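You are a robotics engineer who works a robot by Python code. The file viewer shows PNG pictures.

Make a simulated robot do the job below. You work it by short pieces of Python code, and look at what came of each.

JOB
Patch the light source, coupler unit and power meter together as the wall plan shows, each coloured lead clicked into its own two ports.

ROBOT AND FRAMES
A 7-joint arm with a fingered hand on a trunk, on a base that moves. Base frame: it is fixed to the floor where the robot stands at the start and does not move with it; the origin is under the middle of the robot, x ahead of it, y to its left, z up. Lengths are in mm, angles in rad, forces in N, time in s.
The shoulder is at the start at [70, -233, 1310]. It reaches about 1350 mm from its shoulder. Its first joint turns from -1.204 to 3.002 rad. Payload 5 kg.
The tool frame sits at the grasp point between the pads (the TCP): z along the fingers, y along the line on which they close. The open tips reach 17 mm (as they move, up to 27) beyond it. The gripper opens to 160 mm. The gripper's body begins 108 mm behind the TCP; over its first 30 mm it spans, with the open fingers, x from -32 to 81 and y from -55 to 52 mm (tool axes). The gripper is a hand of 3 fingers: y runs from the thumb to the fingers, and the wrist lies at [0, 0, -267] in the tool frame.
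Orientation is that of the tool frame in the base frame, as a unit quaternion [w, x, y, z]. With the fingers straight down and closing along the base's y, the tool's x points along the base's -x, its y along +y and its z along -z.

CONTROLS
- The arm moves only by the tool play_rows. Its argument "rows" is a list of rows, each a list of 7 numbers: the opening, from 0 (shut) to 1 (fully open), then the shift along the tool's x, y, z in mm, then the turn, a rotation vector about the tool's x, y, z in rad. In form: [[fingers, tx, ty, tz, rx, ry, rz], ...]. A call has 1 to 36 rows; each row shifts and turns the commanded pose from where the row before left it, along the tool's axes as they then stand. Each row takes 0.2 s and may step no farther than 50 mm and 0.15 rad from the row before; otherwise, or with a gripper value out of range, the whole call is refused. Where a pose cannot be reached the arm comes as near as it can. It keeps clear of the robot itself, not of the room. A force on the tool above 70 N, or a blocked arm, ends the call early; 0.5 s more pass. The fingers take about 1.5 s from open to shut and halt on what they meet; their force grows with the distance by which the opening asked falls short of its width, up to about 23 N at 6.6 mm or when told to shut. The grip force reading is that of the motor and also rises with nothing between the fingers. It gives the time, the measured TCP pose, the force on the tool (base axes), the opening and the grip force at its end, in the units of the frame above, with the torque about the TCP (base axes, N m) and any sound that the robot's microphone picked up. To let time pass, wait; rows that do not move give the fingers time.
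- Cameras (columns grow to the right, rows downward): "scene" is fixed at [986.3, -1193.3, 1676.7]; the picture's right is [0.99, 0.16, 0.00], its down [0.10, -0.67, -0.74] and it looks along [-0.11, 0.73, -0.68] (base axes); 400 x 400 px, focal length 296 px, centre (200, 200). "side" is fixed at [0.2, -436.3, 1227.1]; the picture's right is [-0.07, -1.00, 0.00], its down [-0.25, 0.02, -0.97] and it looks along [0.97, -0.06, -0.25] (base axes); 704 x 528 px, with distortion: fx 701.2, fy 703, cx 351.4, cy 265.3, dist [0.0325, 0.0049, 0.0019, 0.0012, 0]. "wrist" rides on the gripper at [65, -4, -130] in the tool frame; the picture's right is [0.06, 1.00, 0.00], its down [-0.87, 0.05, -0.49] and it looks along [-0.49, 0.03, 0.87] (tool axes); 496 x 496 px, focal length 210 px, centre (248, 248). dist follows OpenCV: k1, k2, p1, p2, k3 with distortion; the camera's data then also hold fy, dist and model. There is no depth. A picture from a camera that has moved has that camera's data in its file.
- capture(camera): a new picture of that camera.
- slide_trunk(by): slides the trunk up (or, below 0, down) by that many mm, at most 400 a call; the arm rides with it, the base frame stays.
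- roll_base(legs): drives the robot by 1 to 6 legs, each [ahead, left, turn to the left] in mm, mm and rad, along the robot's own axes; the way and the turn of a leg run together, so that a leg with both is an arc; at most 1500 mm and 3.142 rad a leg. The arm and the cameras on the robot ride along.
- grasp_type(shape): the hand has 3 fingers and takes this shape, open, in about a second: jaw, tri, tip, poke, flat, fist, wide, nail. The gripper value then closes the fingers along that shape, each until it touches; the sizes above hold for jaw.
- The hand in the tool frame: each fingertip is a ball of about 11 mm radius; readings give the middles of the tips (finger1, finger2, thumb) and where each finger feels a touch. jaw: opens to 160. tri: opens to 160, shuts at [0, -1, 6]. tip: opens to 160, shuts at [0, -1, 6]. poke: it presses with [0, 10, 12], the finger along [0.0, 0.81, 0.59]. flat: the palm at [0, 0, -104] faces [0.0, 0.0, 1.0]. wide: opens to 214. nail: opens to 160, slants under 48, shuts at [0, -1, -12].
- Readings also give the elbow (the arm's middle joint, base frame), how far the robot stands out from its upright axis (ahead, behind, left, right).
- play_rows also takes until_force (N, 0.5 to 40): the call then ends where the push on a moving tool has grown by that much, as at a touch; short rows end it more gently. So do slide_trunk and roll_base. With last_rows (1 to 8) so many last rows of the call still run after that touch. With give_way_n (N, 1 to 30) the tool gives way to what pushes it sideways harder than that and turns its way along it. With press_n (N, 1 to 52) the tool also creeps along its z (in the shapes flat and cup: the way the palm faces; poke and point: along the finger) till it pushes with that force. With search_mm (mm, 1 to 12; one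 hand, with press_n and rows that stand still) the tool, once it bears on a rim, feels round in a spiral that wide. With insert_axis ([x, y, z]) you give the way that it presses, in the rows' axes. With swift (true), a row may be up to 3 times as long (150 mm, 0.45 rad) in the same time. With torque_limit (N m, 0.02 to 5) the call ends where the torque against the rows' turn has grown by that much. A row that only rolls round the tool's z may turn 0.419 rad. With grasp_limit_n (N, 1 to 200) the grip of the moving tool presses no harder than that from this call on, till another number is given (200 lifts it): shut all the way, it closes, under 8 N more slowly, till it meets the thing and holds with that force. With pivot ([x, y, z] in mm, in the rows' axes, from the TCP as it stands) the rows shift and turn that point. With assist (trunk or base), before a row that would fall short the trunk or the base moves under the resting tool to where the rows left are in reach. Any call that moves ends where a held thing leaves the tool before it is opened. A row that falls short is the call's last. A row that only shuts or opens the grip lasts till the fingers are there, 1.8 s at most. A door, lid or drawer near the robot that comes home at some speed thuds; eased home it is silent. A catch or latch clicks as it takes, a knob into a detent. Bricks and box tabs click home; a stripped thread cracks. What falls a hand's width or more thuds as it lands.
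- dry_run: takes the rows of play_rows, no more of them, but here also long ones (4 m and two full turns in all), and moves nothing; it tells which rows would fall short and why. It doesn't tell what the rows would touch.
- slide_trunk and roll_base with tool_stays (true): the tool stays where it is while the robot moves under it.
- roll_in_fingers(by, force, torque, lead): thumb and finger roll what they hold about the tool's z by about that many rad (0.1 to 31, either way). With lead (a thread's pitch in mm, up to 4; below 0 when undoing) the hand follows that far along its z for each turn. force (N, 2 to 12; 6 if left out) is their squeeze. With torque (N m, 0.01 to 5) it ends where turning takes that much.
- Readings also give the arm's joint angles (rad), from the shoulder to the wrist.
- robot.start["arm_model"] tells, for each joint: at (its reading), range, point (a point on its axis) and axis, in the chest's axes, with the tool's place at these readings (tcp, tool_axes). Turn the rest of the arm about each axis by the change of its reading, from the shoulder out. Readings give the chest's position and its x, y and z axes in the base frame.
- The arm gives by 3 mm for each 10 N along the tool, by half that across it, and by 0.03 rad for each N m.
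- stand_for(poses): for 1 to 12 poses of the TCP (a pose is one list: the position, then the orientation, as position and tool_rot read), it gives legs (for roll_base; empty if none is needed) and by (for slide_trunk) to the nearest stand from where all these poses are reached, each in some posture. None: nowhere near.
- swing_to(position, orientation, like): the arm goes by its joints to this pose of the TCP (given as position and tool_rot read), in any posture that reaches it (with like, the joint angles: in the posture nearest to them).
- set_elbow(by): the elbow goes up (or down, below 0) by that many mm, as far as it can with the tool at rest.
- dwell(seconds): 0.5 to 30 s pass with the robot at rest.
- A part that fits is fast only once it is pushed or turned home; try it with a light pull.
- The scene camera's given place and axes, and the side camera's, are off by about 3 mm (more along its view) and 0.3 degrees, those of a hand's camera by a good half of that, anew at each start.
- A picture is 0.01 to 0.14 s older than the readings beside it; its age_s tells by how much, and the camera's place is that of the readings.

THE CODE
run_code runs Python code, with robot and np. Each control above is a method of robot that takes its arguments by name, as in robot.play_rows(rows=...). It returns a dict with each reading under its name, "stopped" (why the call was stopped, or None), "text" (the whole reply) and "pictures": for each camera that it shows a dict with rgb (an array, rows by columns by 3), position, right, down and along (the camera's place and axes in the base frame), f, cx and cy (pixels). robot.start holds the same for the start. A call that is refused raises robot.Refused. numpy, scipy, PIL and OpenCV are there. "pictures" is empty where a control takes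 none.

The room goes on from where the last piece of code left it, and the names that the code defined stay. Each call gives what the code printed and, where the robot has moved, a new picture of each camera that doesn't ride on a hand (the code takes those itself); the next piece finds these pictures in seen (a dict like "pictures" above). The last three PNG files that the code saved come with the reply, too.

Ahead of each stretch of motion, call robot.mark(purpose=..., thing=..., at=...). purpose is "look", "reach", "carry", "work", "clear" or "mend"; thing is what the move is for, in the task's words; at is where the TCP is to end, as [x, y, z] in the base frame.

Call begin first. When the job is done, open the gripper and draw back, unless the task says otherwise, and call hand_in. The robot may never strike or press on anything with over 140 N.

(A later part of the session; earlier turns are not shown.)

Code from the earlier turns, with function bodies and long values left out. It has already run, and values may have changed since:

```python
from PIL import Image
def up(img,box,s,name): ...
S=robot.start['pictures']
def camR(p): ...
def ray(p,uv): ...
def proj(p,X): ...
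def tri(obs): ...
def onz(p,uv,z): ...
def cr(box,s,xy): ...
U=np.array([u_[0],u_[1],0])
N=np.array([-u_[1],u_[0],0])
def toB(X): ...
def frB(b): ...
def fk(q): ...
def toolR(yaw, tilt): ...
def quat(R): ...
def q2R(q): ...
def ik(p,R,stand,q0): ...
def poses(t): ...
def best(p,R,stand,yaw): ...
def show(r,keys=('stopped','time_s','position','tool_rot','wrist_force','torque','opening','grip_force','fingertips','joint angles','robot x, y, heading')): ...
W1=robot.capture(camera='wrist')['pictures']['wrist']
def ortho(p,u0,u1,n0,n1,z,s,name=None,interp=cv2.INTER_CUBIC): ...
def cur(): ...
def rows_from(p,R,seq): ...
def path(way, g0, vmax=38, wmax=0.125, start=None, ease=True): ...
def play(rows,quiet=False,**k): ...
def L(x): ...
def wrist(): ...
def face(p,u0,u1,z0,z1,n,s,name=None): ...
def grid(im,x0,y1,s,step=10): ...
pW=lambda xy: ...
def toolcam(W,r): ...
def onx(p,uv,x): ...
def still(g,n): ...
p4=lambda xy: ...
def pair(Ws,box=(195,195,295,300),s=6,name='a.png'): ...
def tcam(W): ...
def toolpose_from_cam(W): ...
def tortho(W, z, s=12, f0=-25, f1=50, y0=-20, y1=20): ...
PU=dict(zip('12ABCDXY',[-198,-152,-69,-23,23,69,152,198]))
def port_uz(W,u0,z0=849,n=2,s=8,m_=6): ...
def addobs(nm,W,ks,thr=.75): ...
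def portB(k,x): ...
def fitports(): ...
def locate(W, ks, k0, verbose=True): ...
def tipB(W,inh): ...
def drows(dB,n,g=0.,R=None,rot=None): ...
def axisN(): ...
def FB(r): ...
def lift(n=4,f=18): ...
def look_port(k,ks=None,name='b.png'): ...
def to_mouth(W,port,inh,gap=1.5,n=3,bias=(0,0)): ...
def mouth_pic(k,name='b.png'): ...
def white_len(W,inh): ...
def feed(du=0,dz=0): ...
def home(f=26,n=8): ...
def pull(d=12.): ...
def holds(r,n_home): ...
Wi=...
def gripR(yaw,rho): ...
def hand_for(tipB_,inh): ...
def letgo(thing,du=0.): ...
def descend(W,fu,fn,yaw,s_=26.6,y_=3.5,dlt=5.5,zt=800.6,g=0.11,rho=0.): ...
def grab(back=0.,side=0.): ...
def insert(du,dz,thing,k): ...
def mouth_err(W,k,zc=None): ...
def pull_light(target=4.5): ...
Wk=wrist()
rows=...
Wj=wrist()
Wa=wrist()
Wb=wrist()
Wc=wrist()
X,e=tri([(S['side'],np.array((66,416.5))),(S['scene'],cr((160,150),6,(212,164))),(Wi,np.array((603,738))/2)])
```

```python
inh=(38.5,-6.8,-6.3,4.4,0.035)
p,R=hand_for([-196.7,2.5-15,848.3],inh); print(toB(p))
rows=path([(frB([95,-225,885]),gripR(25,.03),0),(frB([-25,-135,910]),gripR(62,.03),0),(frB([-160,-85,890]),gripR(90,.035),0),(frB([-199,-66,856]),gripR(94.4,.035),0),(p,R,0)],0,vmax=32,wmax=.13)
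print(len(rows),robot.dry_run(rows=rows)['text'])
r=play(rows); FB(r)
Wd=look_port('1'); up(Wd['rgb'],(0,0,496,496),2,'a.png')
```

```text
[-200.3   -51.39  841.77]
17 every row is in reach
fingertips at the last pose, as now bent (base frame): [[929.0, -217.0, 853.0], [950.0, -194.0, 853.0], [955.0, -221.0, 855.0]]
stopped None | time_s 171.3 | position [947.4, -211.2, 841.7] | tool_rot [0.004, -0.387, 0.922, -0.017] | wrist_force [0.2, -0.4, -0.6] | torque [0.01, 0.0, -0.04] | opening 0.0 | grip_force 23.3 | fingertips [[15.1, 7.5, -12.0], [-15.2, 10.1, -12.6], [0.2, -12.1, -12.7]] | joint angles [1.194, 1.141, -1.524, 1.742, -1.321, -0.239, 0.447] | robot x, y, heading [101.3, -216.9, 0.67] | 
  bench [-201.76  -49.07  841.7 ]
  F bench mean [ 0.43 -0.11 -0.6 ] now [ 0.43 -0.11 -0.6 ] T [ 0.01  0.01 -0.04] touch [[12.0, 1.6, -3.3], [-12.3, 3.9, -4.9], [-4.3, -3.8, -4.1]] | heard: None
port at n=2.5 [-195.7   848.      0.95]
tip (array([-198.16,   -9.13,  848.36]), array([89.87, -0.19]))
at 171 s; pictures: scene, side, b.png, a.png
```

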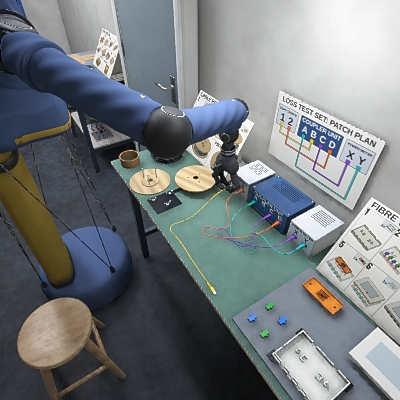

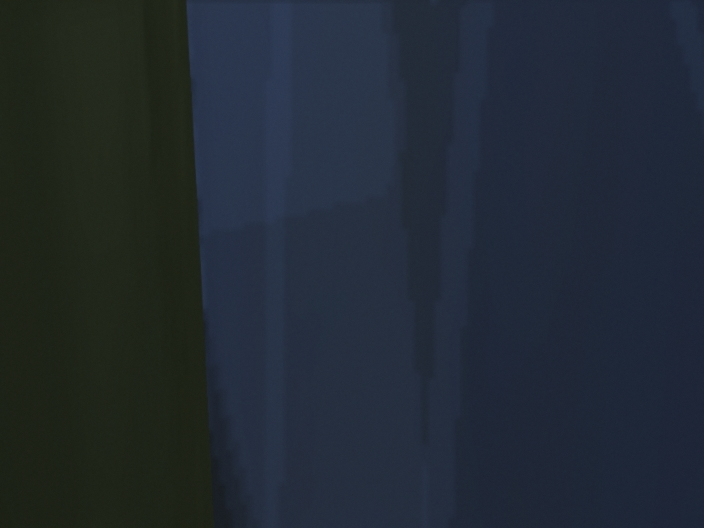

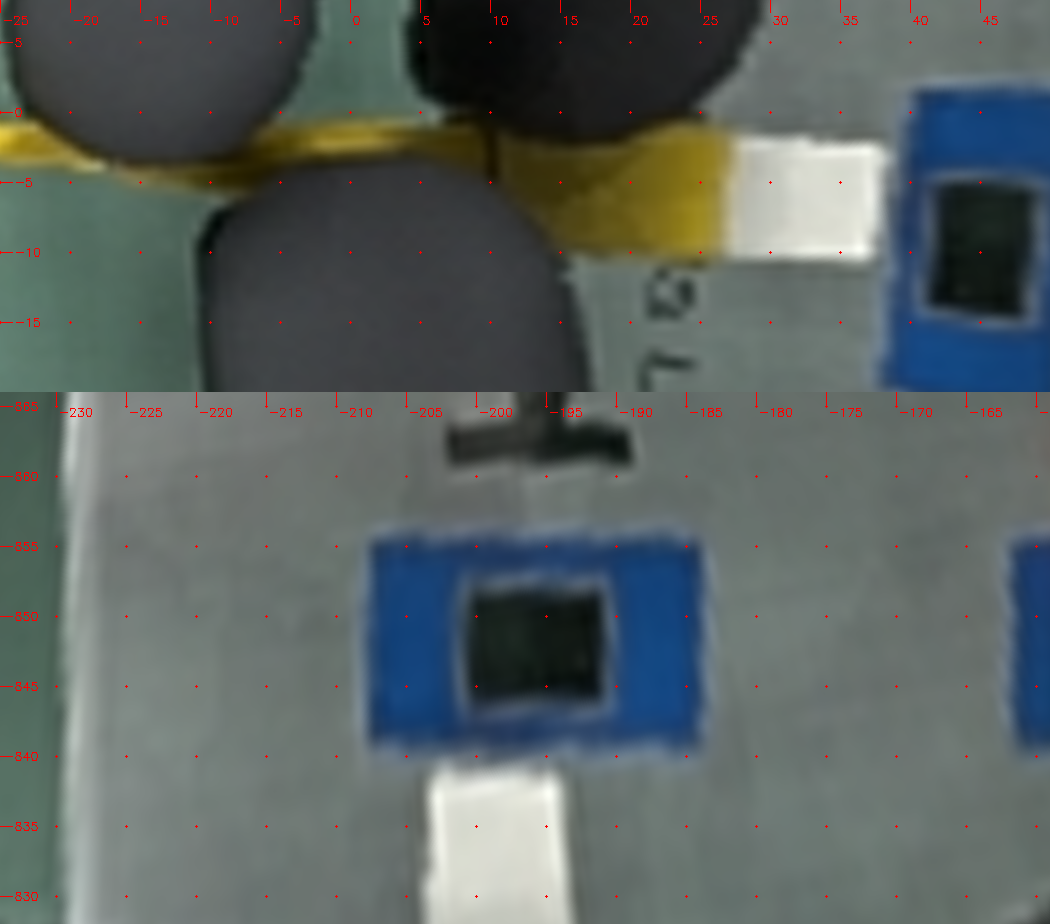

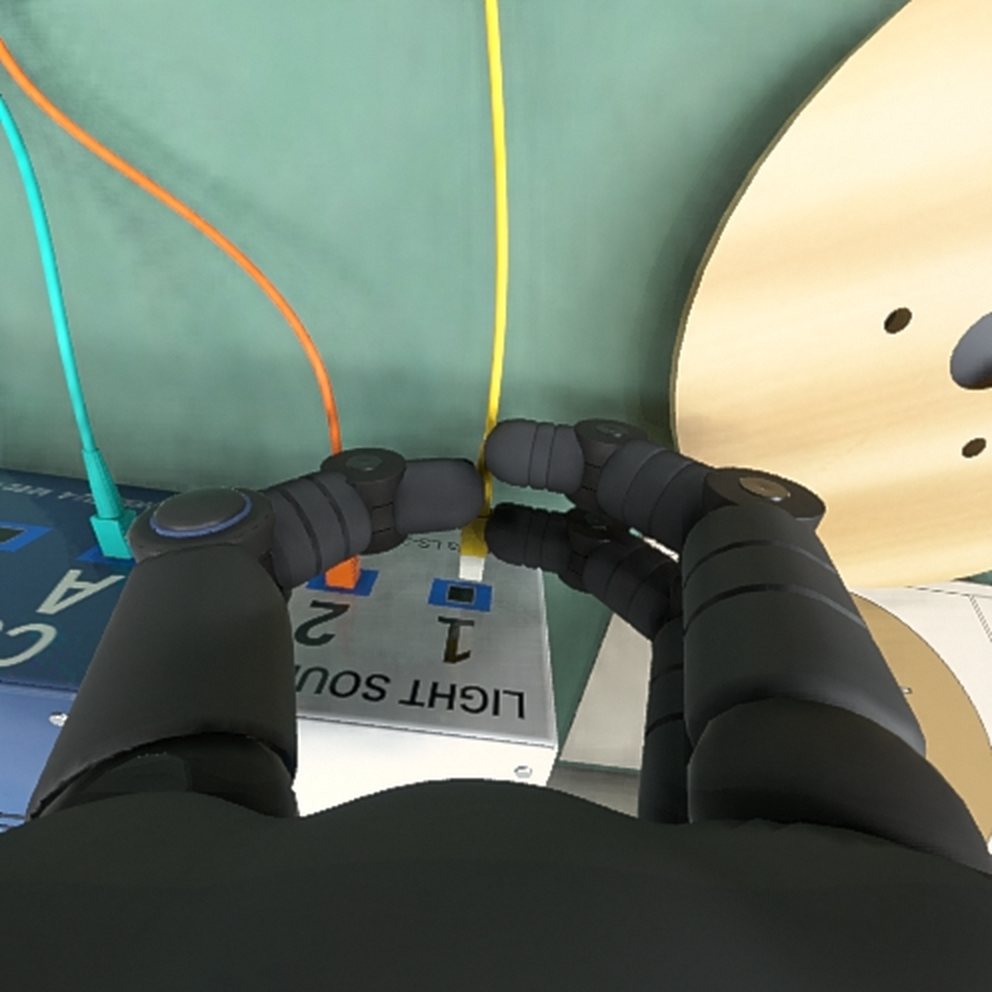

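```python
def insert(du,dz,thing,k,kk=2.6):
    robot.mark(purpose='work',thing=thing,at=L(frB([PU[k]-2,-24,843])))
    r=play(drows([du,0.8,dz],1)+drows([0,7.5,0],4),quiet=True); FB(r)
    Wf=wrist(); wl=white_len(Wf,inh); print('white',np.round(wl,1)); Ws=[Wf]; ok=False
    if wl[0]<9.2 and abs(np.array(r['wrist_force'])@U)<5 and abs(r['wrist_force'][2])<5:
        r=home(26,9); Ws.append(wrist()); nh=toB(cur()[0])[1]
        if r.get('heard'):
            f=-np.array(r['wrist_force'])@N
            r,Wh=pull((f+5.5)/kk); Ws.append(Wh); ok=holds(r,nh); print('holds',ok)
    pair(Ws,box=(200,205,290,325),s=5)
    return ok
inh=(38.4,-6.2,-6.3,3.8,0.035)
r=to_mouth(Wd,(-195.7,2.4,848.1),inh,bias=(-0.2,0))
We=mouth_pic('1'); du,fw,nw=mouth_err(We,'1')
if abs(du)<1.6 and abs(fw-24)<1 and abs(nw-9)<1.2:
    ok=insert(du*.9,0,'yellow lead, first plug, into port 1','1')
```

```text
move [ 2.52 10.24 -0.47] turn [ 0.33 -0.17 -0.46]
stopped None | time_s 172.2 | position [956.9, -206.6, 841.0] | tool_rot [0.01, -0.382, 0.924, -0.014] | wrist_force [0.2, 0.3, -0.2] | torque [-0.02, 0.03, 0.0] | opening 0.0 | grip_force 23.6 | fingertips [[15.1, 7.5, -12.0], [-15.2, 10.1, -12.6], [0.2, -12.1, -12.7]] | joint angles [1.192, 1.138, -1.518, 1.721, -1.307, -0.237, 0.436] | robot x, y, heading [101.3, -216.9, 0.67] | 
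  bench [-198.93  -38.91  841.  ]
  F bench mean [-0.09  0.35 -0.2 ] now [-0.09  0.35 -0.2 ] T [-0.04  0.    0.  ] touch [[12.2, 1.8, -3.7], [-12.8, 2.9, -4.7], [-4.6, -3.9, -4.1]] | heard: None
tip (array([-195.83,    0.36,  848.76]), array([89.91,  0.57]))
nose u -195.60 w 8.9 top z 850.3 | flange u -196.55 w 23.6
  F bench mean [-1.34 -6.81  2.3 ] now [-1.34 -6.81  2.3 ] T [ 0.09 -0.02  0.02] touch [[13.3, 1.4, -3.2], [-13.4, 3.1, -4.5], [-3.0, -3.7, -4.7]] | heard: None
white [  7.6 155.   27.4  34.9]
stopped None | time_s 175.7 | position [968.7, -196.8, 841.6] | tool_rot [0.01, -0.383, 0.924, -0.016] | wrist_force [-14.9, -13.3, 5.4] | torque [0.1, -0.16, -0.09] | opening 0.0 | grip_force 22.9 | fingertips [[14.8, 9.0, -12.2], [-14.7, 11.6, -12.2], [0.2, -12.1, -12.7]] | joint angles [1.196, 1.11, -1.513, 1.677, -1.316, -0.232, 0.422] | robot x, y, heading [101.3, -216.9, 0.67] | 
  bench [-198.47  -23.57  841.6 ]
  F bench mean [ -0.25 -18.47   3.11] now [  0.12 -19.97   5.4 ] T [ 0.19 -0.03 -0.09] touch [[12.6, 1.6, -2.9], [-12.3, 1.9, -6.9], [-2.6, -3.4, -4.6]] | heard: snap
stopped None | time_s 177.0 | position [967.7, -198.2, 841.3] | tool_rot [0.011, -0.382, 0.924, -0.013] | wrist_force [7.1, 4.0, 1.1] | torque [-0.05, 0.08, -0.01] | opening 0.0 | grip_force 23.5 | fingertips [[14.8, 9.0, -12.2], [-14.7, 11.6, -12.2], [0.2, -12.1, -12.7]] | joint angles [1.194, 1.119, -1.51, 1.693, -1.314, -0.236, 0.429] | robot x, y, heading [101.4, -216.8, 0.672] | 
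  bench [-198.09  -25.25  841.3 ]
  F bench mean [1.29 7.22 1.25] now [1.7  7.97 1.1 ] T [-0.09  0.02 -0.01] touch [[13.0, 0.8, -3.3], [-11.7, 2.6, -5.4], [-4.6, -3.6, -4.2]] | heard: None
holds True
at 177 s; pictures: scene, side, b.png, a.png
```

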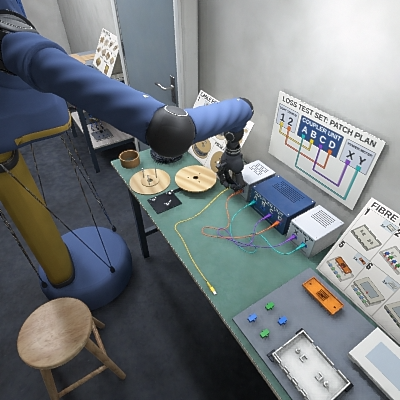

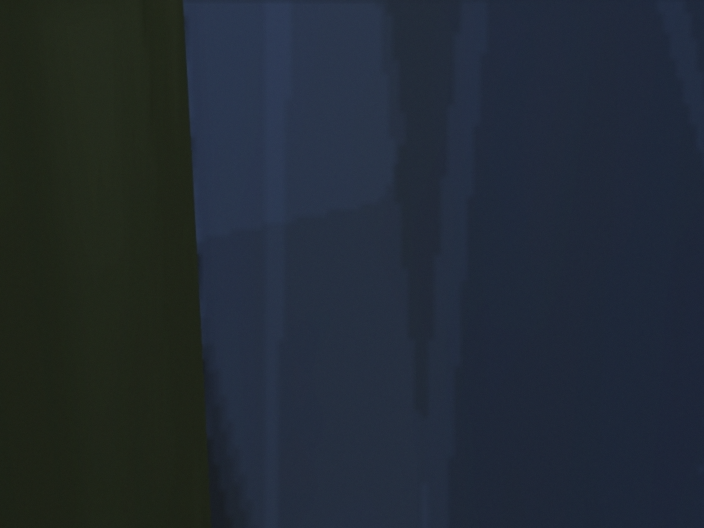

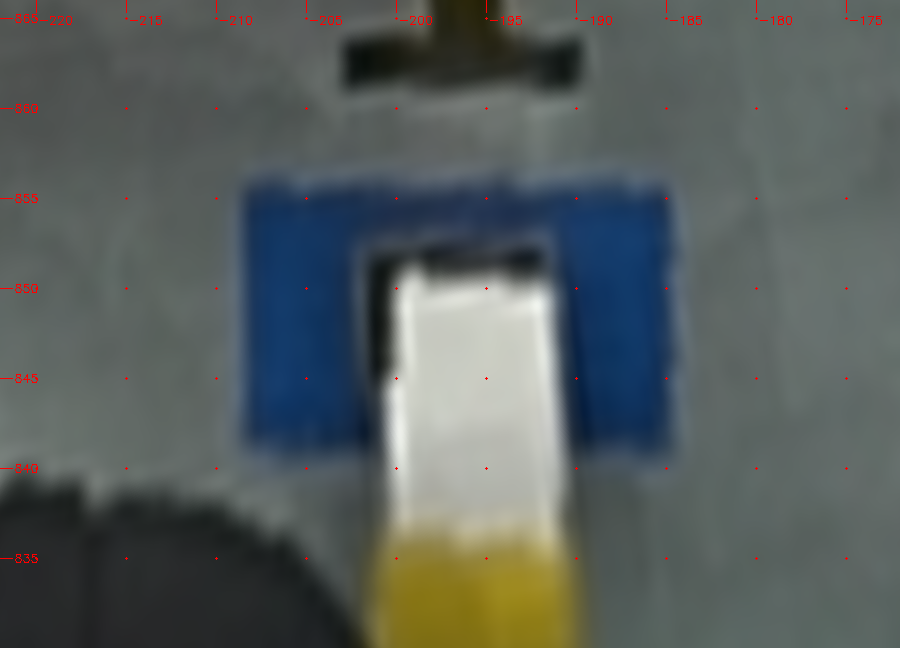

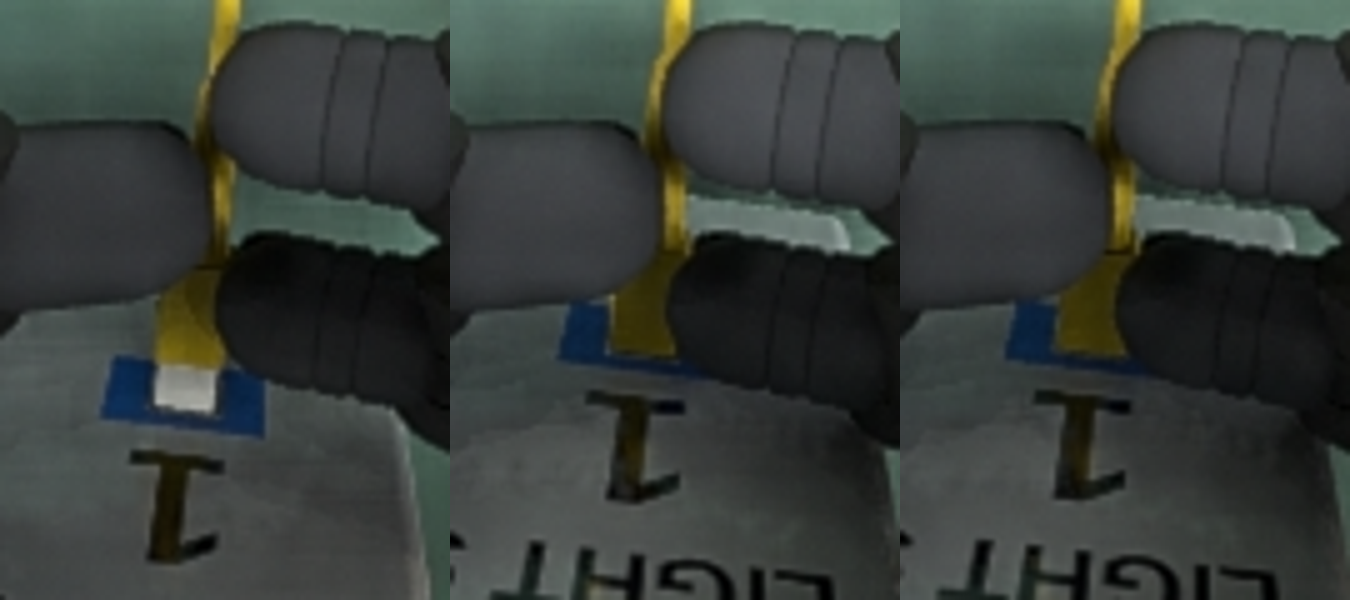

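```python
r=letgo('yellow lead, first plug',0.2)
robot.mark(purpose='reach',thing='yellow lead, second plug',at=L(frB([129,-356,799])))
rows=path([(frB([-150,-100,915]),toolR(76,0),0.1),(frB([75,-310,885]),gripR(16,-.03),0.1),(frB([129,-356,836]),gripR(3,-.05),0.1)],0.09,vmax=42)
print(len(rows),robot.dry_run(rows=rows)['text']); r=play(rows)
Wj=wrist(); up(Wj['rgb'],(0,0,496,496),2,'a.png')
Image.fromarray(grid(ortho(Wj,90,190,-390,-325,810.5,10),90,-325,10)).save('b.png')
```

```text
F bench mean [-0.13 -0.15  1.1 ] now [-0.13 -0.15  1.1 ] T [-0.01 -0.01  0.  ] touch None | heard: None
14 every row is in reach
fingertips at the last pose, as now bent (base frame): [[934.0, -640.0, 850.0], [956.0, -661.0, 849.0], [919.0, -676.0, 849.0]]
stopped None | time_s 183.8 | position [932.6, -661.9, 835.2] | tool_rot [0.009, 0.389, 0.921, 0.022] | wrist_force [0.7, 0.4, -0.1] | torque [0.0, -0.02, -0.01] | opening 14.5 | grip_force 0.1 | fingertips [[15.2, 18.0, -11.8], [-15.1, 17.9, -11.2], [-0.3, -19.1, -12.8]] | joint angles [1.077, 1.752, -1.693, 1.684, -0.908, 0.021, 1.403] | robot x, y, heading [101.3, -216.9, 0.67] | 
  bench [ 126.45 -358.3   835.2 ]
at 184 s; pictures: scene, side, a.png, b.png
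```

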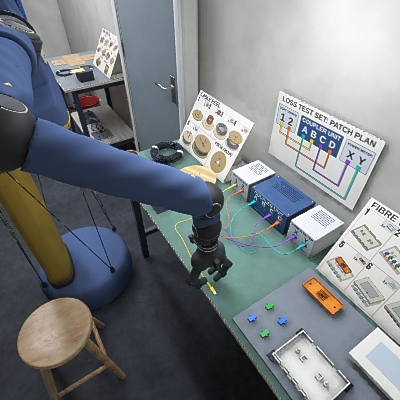

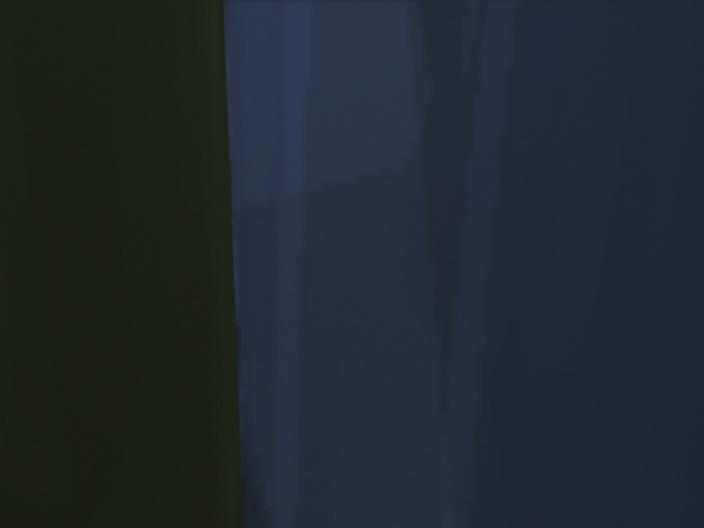

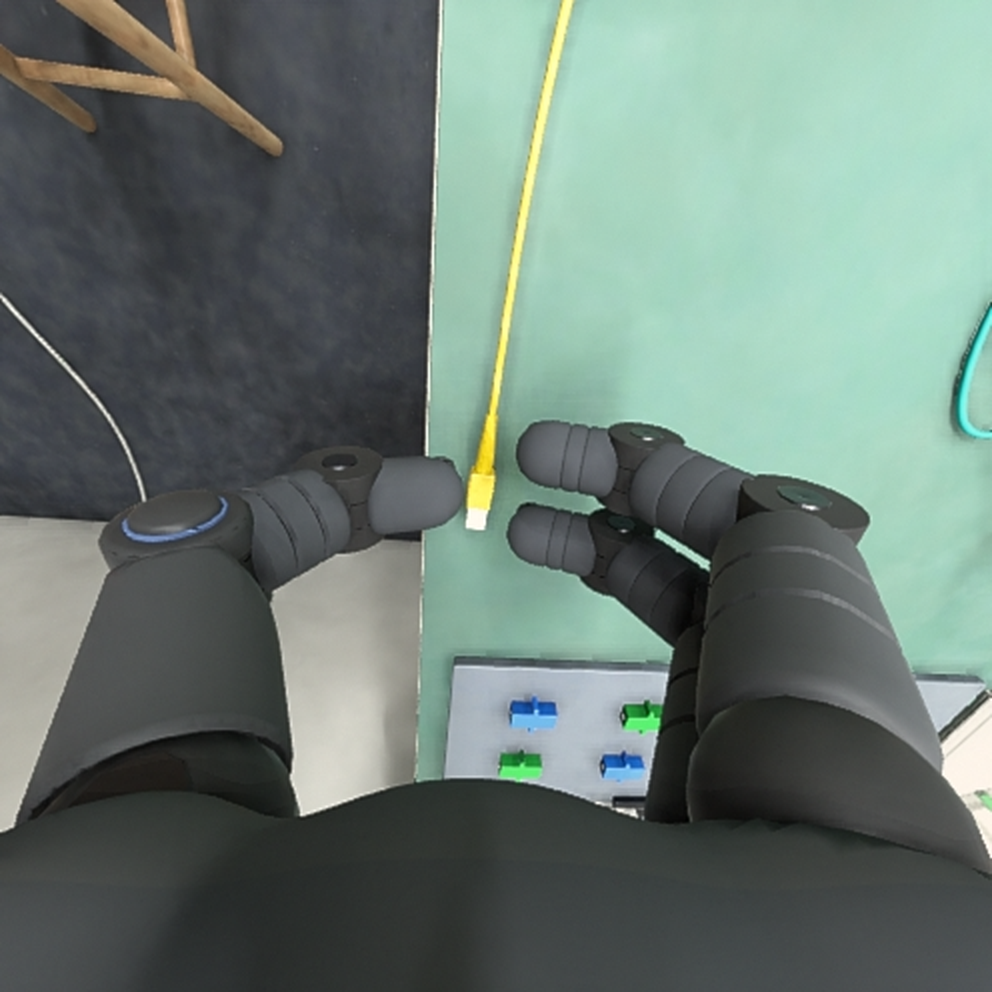

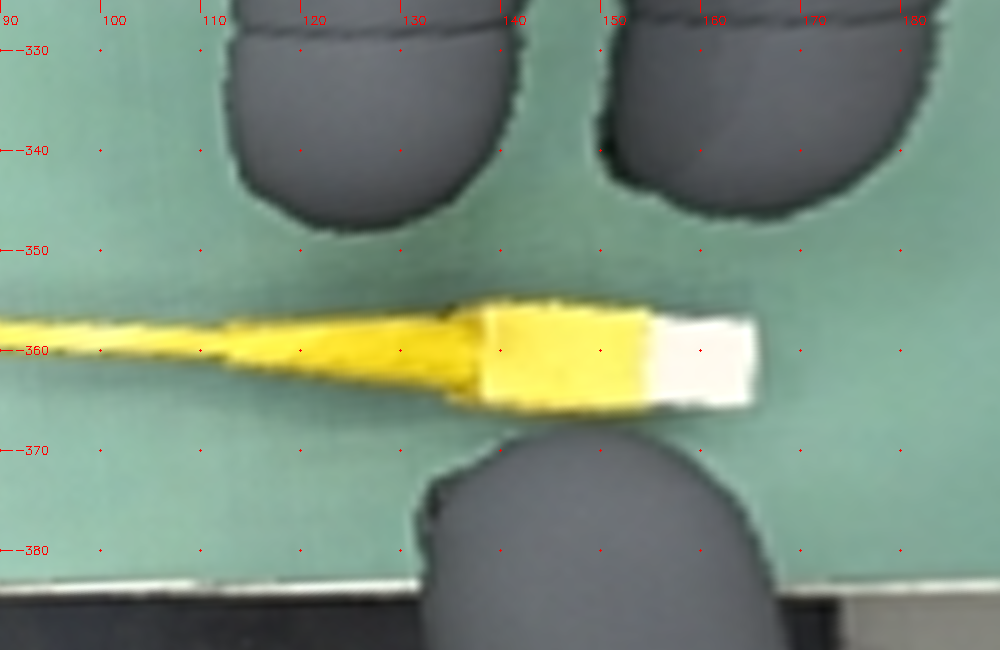

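```python
r=descend(Wj,154.7,-361.0,-2.1,s_=26.4,y_=3.0,g=0.095,rho=-0.05,zt=801.2)
Wa=wrist(); Image.fromarray(tortho(Wa,-10.7,14)).save('a.png'); print(toB(toolpose_from_cam(Wa)[0]))
```

```text
descend by [  2.18   1.17 -33.73]
  F bench mean [-0.37  0.19  0.2 ] now [-0.37  0.19  0.2 ] T [-0.01  0.03  0.  ] touch None | heard: None
stopped None | time_s 186.5 | position [935.1, -661.9, 799.0] | tool_rot [0.01, 0.385, 0.922, 0.021] | wrist_force [0.8, 0.1, 1.1] | torque [-0.02, -0.01, 0.0] | opening 14.7 | grip_force 0.0 | fingertips [[15.2, 18.0, -11.8], [-15.1, 17.9, -11.2], [-0.3, -19.1, -12.8]] | joint angles [1.04, 1.709, -1.731, 1.642, -0.834, 0.026, 1.398] | robot x, y, heading [101.3, -216.9, 0.67] | 
  bench [ 128.11 -356.43  799.  ]
  F bench mean [0.39 0.1  0.65] now [0.45 0.67 1.1 ] T [-0.01 -0.02  0.  ] touch [None, None, [0.2, -20.1, -1.8]] | heard: None
[ 128.33 -357.71  799.36]
at 187 s; pictures: scene, side, a.png
```

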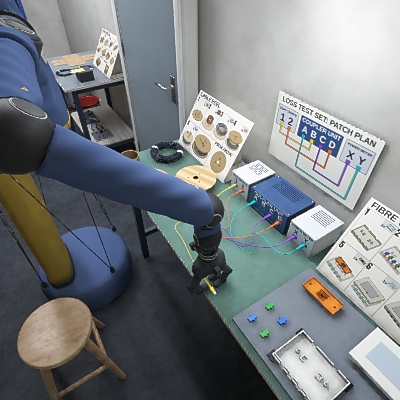

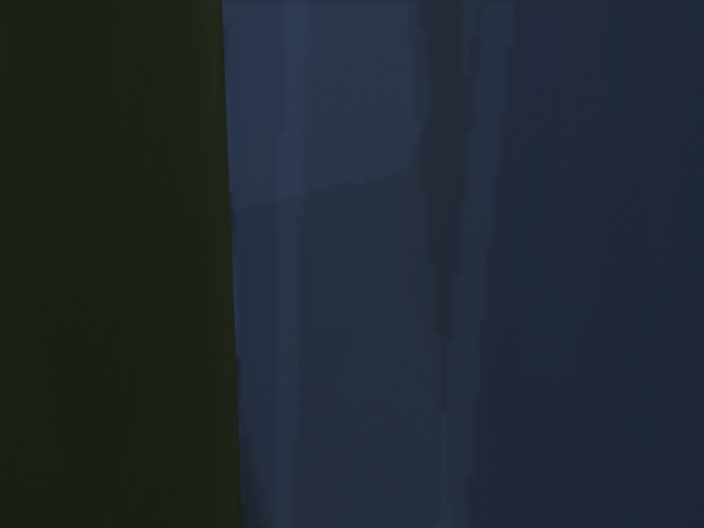

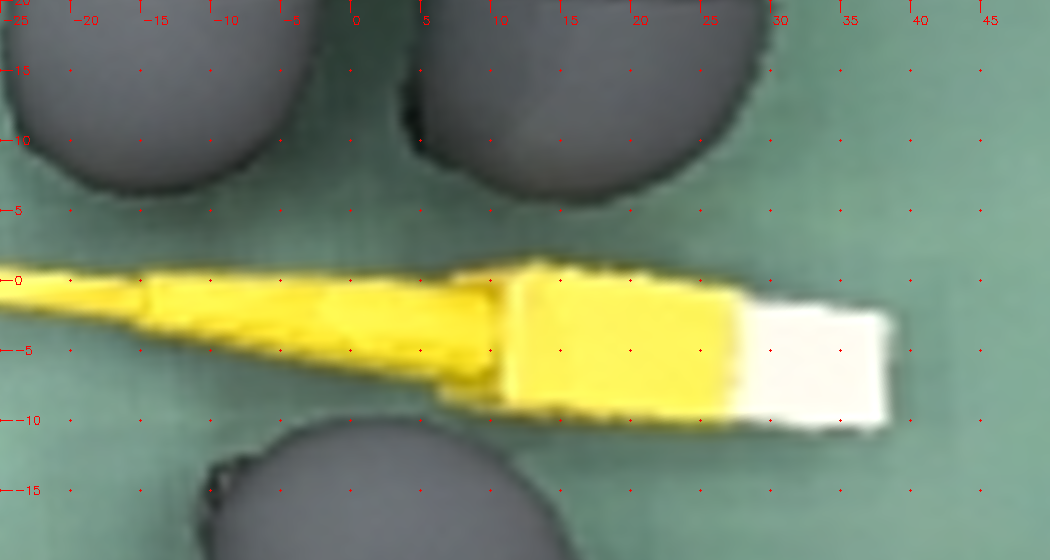

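```python
r=grab(-1.3); Wb=wrist()
robot.mark(purpose='carry',thing='yellow lead, second plug, to port B',at=L(frB([-26,-38,842.5])))
r=lift(4,23)
Wc=wrist(); Image.fromarray(np.vstack([tortho(Wb,-10.8,14),tortho(Wc,-10.8,14)])).save('a.png')
```

```text
stopped None | time_s 188.6 | position [936.9, -663.7, 799.1] | tool_rot [0.01, 0.385, 0.922, 0.021] | wrist_force [1.2, 0.2, 2.0] | torque [0.0, 0.04, -0.01] | opening 0.7 | grip_force 5.0 | fingertips [[15.1, 9.5, -11.6], [-15.5, 8.6, -11.6], [0.1, -13.7, -14.1]] | joint angles [1.04, 1.707, -1.73, 1.637, -0.834, 0.028, 1.396] | robot x, y, heading [101.3, -216.9, 0.67] | 
  bench [ 130.65 -356.27  799.1 ]
  F bench mean [-0.06 -0.81  1.98] now [0.64 1.03 2.  ] T [-0.03  0.03 -0.01] touch [[13.8, 1.7, -5.5], [-13.9, -0.7, -10.9], [-4.0, -9.1, -5.6]] | heard: None
stopped None | time_s 190.1 | position [936.3, -665.7, 829.9] | tool_rot [0.011, 0.385, 0.922, 0.022] | wrist_force [0.4, 0.2, 0.2] | torque [0.01, -0.03, 0.04] | opening 0.0 | grip_force 13.0 | fingertips [[14.9, 9.2, -12.2], [-14.7, 9.0, -12.9], [-1.0, -14.5, -13.1]] | joint angles [1.049, 1.745, -1.682, 1.672, -0.892, 0.03, 1.393] | robot x, y, heading [101.3, -216.9, 0.67] | 
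  bench [ 131.75 -358.04  829.9 ]
  F bench mean [0.11 0.43 0.2 ] now [0.11 0.43 0.2 ] T [ 0.03 -0.01  0.04] touch [[14.4, 0.6, -3.2], [-13.1, 1.2, -6.4], [-4.0, -5.8, -3.5]] | heard: None
at 190 s; pictures: scene, side, a.png
```

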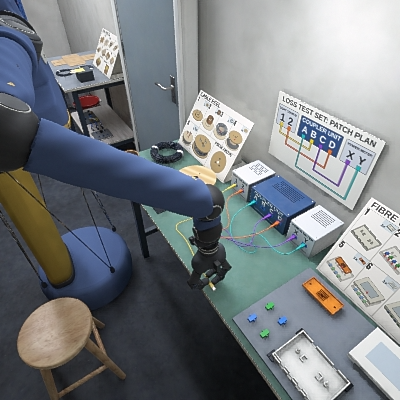

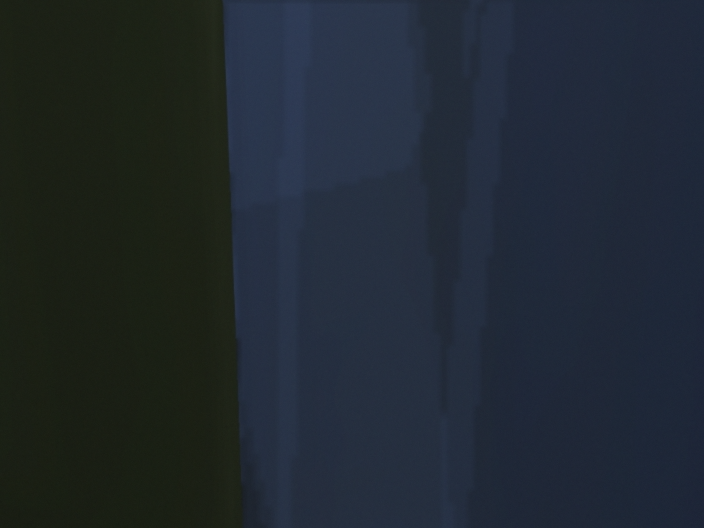

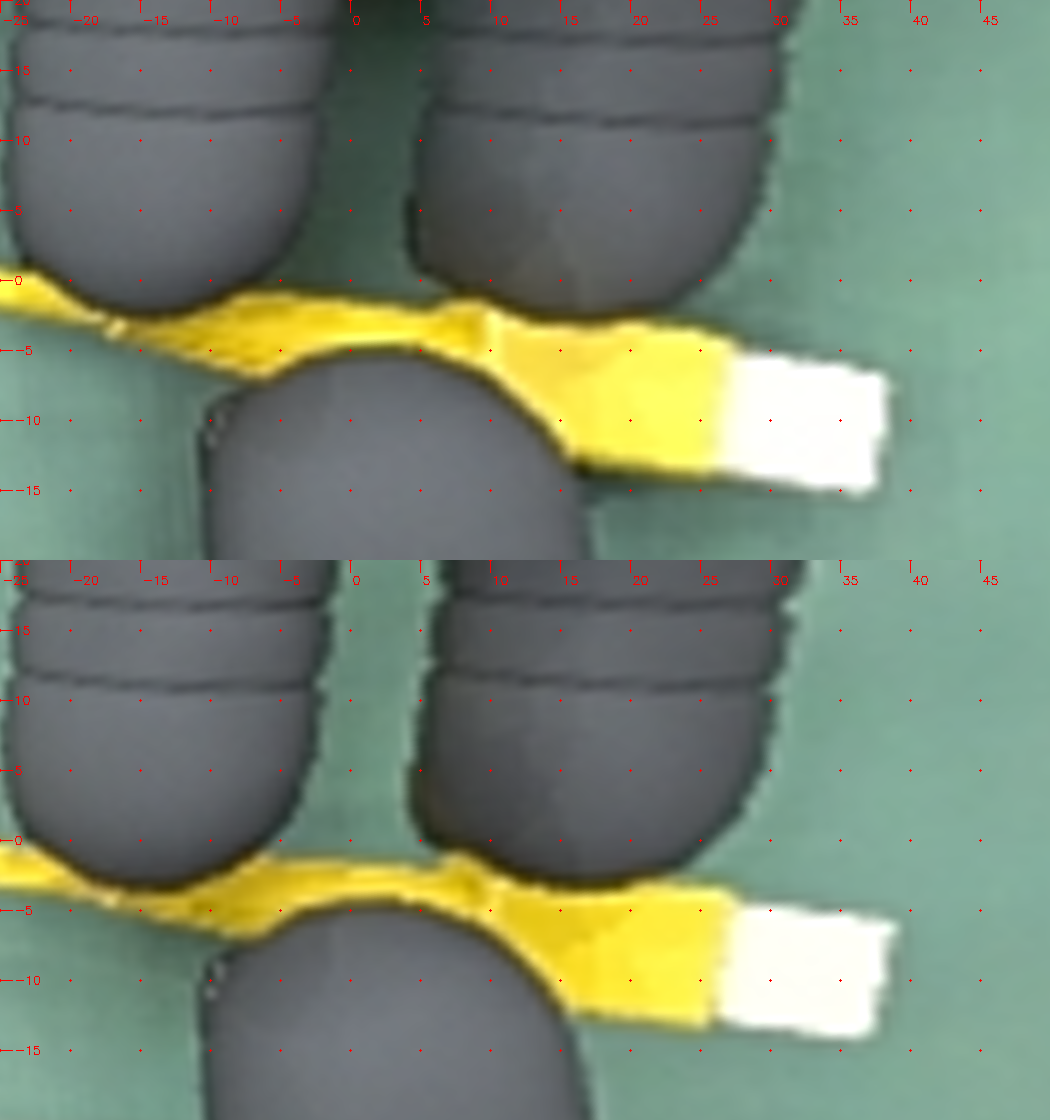

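```python
inh=(38.4,-8.0,-6.0,5.3,-0.03)
p,R=hand_for([-21.7,2.5-15,848.5],inh); print(toB(p))
rows=path([(frB([95,-270,880]),gripR(25,-.04),0),(frB([5,-125,905]),gripR(78,-.03),0),(frB([-24,-66,866]),gripR(95.3,-.03),0),(p,R,0)],0,vmax=30,wmax=.13)
print(len(rows),robot.dry_run(rows=rows)['text'])
r=play(rows); FB(r)
Wd=look_port('B'); up(Wd['rgb'],(0,0,496,496),2,'a.png')
```

```text
[-26.29 -51.49 842.74]
16 every row is in reach
fingertips at the last pose, as now bent (base frame): [[1043.0, -348.0, 856.0], [1064.0, -327.0, 856.0], [1070.0, -353.0, 857.0]]
stopped None | time_s 194.4 | position [1059.4, -344.0, 844.9] | tool_rot [-0.005, -0.399, 0.917, 0.014] | wrist_force [0.9, 0.4, 0.3] | torque [0.01, 0.0, 0.0] | opening 0.0 | grip_force 22.6 | fingertips [[15.1, 7.7, -11.6], [-14.9, 8.5, -11.0], [-0.9, -12.7, -13.4]] | joint angles [1.171, 1.253, -1.489, 1.461, -1.253, -0.066, 0.04] | robot x, y, heading [101.3, -216.9, 0.672] | 
  bench [-28.08 -52.92 844.9 ]
  F bench mean [0.3  0.94 0.3 ] now [0.3  0.94 0.3 ] T [0.01 0.01 0.  ] touch [[14.2, 0.8, -3.2], [-14.0, 1.7, -4.3], [-4.3, -5.3, -3.8]] | heard: None
port at n=2.5 [-21.07 847.38   0.96]
tip (array([-23.53, -13.09, 850.47]), array([90.22,  0.04]))
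at 194 s; pictures: scene, side, b.png, a.png
```

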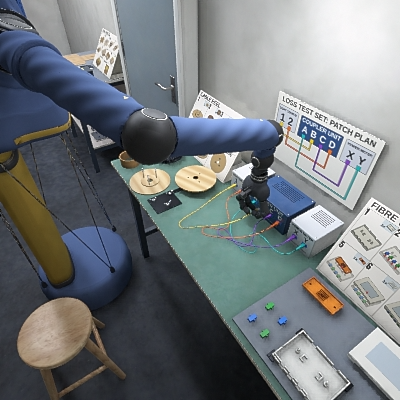

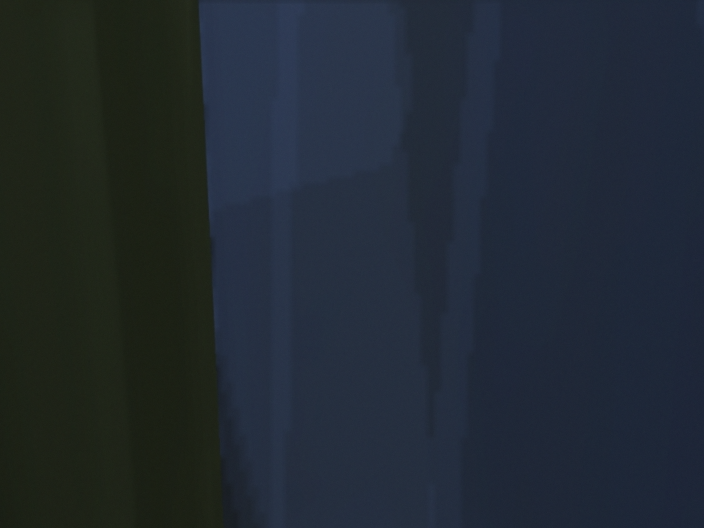

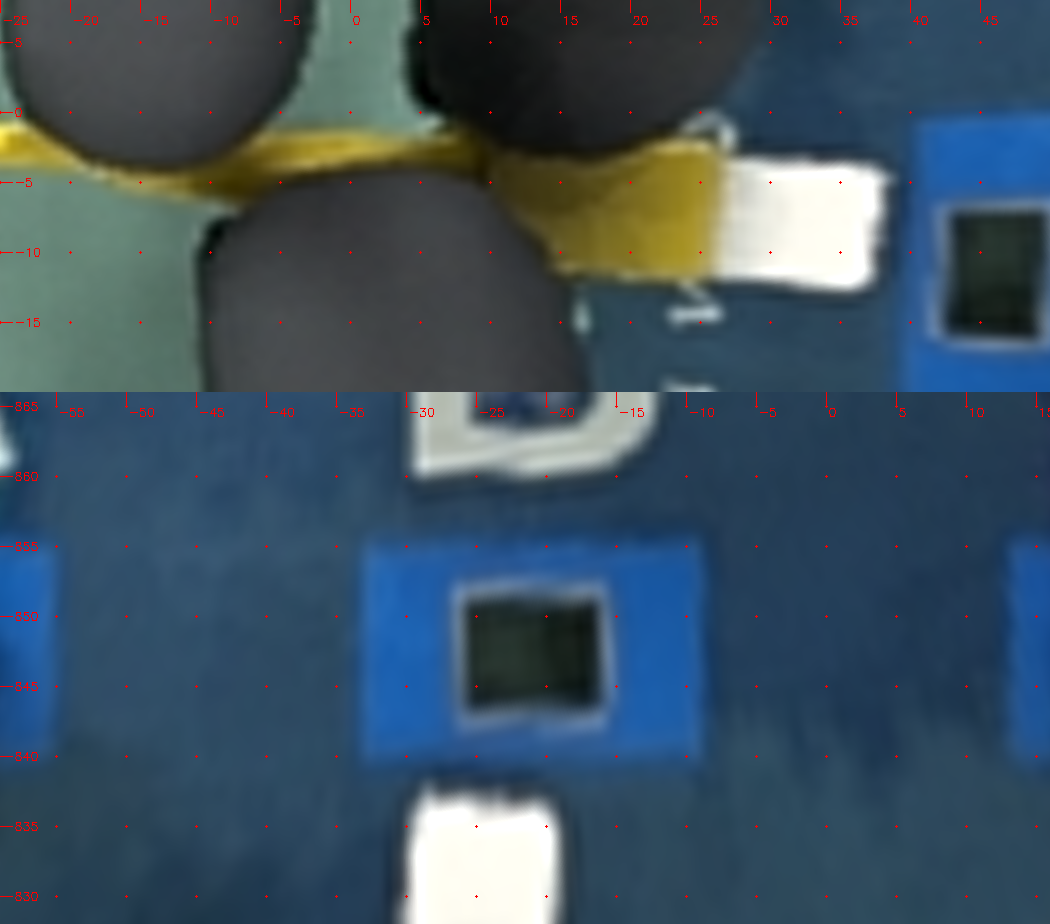

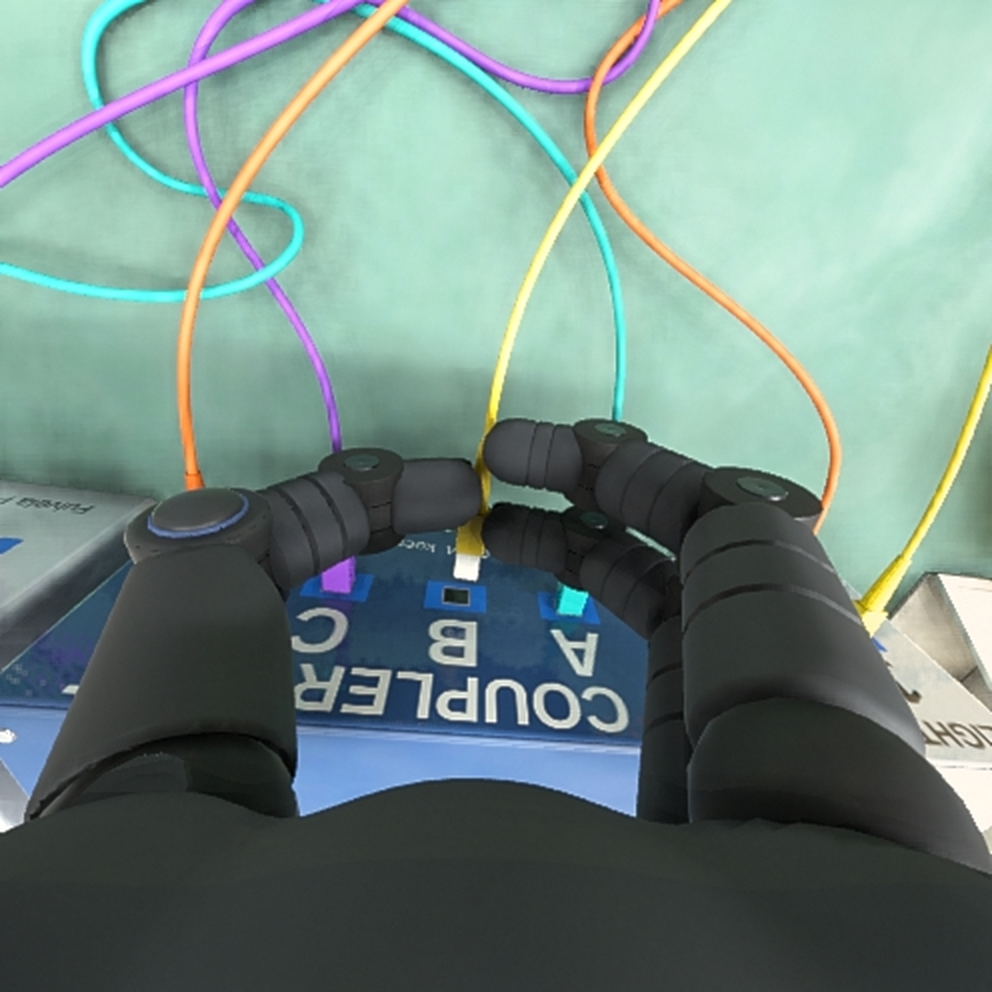

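```python
inh=(38.3,-8.4,-6.0,5.6,-0.027)
r=to_mouth(Wd,(-21.1,2.2,848.0),inh,bias=(-0.3,0))
We=mouth_pic('B'); du,fw,nw=mouth_err(We,'B')
```

```text
move [ 1.77 13.82 -2.33] turn [-0.15  0.11  0.08]
stopped None | time_s 195.4 | position [1070.9, -335.6, 841.5] | tool_rot [-0.005, -0.399, 0.917, 0.014] | wrist_force [-0.5, -0.8, -0.4] | torque [0.02, 0.02, -0.01] | opening 0.0 | grip_force 23.4 | fingertips [[15.1, 7.7, -11.6], [-14.9, 8.5, -11.0], [-0.9, -12.7, -13.4]] | joint angles [1.173, 1.229, -1.485, 1.421, -1.257, -0.063, 0.024] | robot x, y, heading [101.3, -216.9, 0.67] | 
  bench [-26.78 -38.74 841.5 ]
  F bench mean [ 0.27 -0.9  -0.4 ] now [ 0.27 -0.9  -0.4 ] T [-0.    0.03 -0.01] touch [[14.5, 0.8, -3.3], [-12.6, 2.9, -3.4], [-4.3, -4.4, -4.0]] | heard: None
tip (array([-21.4 ,  -0.38, 847.4 ]), array([89.97,  0.05]))
nose u -21.70 w 9.3 top z 848.0 | flange u -21.35 w 24.4
at 195 s; pictures: scene, side, b.png
```

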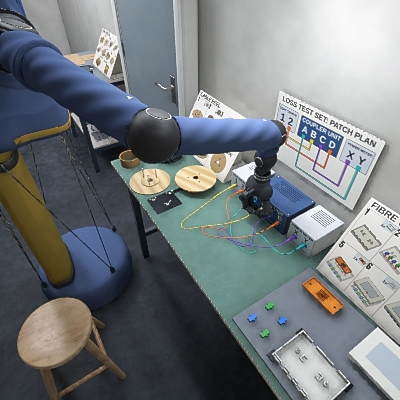

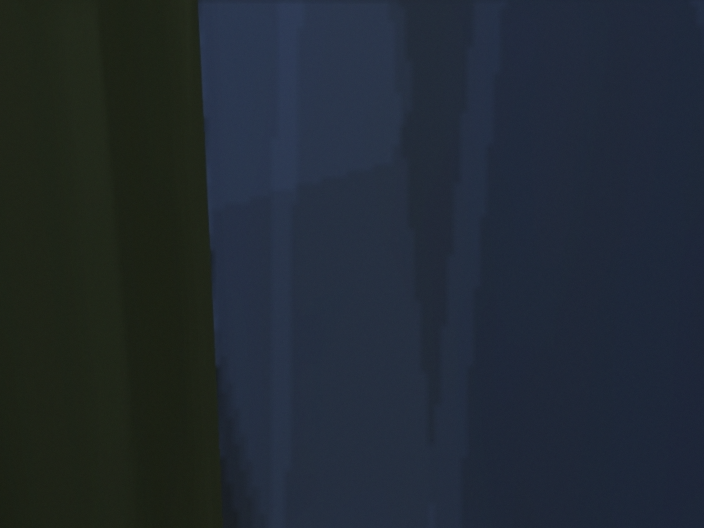

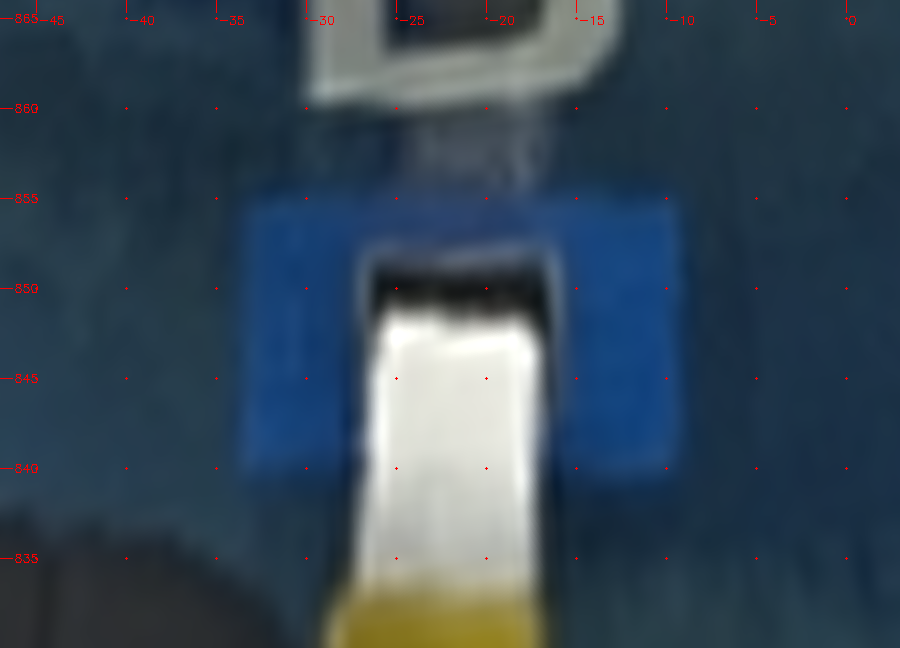

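```python
ok=insert(0.2,0.9,'yellow lead, second plug, into port B','B',kk=2.6)
```

```text
F bench mean [  0.89 -10.78   0.  ] now [  0.89 -10.78   0.  ] T [ 0.06 -0.05  0.  ] touch [[14.2, 1.5, -3.1], [-13.5, 1.9, -6.5], [-4.7, -5.1, -3.6]] | heard: None
white [  7.6 192.   27.   34.5]
stopped None | time_s 198.7 | position [1082.4, -327.7, 843.1] | tool_rot [-0.008, -0.397, 0.918, 0.016] | wrist_force [-18.5, -14.3, 4.8] | torque [0.1, -0.08, -0.03] | opening 0.0 | grip_force 23.1 | fingertips [[15.1, 7.7, -11.6], [-14.9, 8.5, -11.0], [-0.9, -12.7, -13.4]] | joint angles [1.182, 1.196, -1.482, 1.368, -1.274, -0.054, 0.007] | robot x, y, heading [101.3, -216.9, 0.67] | 
  bench [-25.09 -24.89 843.1 ]
  F bench mean [  0.6  -18.93   3.08] now [ -1.51 -23.33   4.8 ] T [ 0.13  0.02 -0.03] touch [[13.7, 0.8, -2.9], [-13.3, 2.0, -5.7], [-4.4, -4.5, -3.6]] | heard: snap
stopped None | time_s 200.0 | position [1080.3, -327.6, 844.1] | tool_rot [-0.004, -0.397, 0.918, 0.015] | wrist_force [7.4, 0.9, -0.1] | torque [-0.02, 0.07, -0.08] | opening 0.0 | grip_force 23.2 | fingertips [[15.1, 7.7, -11.6], [-14.9, 8.5, -11.0], [-0.9, -12.7, -13.4]] | joint angles [1.178, 1.208, -1.477, 1.388, -1.271, -0.061, 0.017] | robot x, y, heading [101.4, -216.8, 0.672] | 
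  bench [-26.56 -26.4  844.1 ]
  F bench mean [4.1  4.24 0.21] now [ 4.22  6.15 -0.1 ] T [-0.07  0.03 -0.08] touch [[14.5, 0.9, -3.1], [-13.1, 1.0, -6.1], [-4.3, -5.1, -3.8]] | heard: None
holds True
at 200 s; pictures: scene, side, a.png
```

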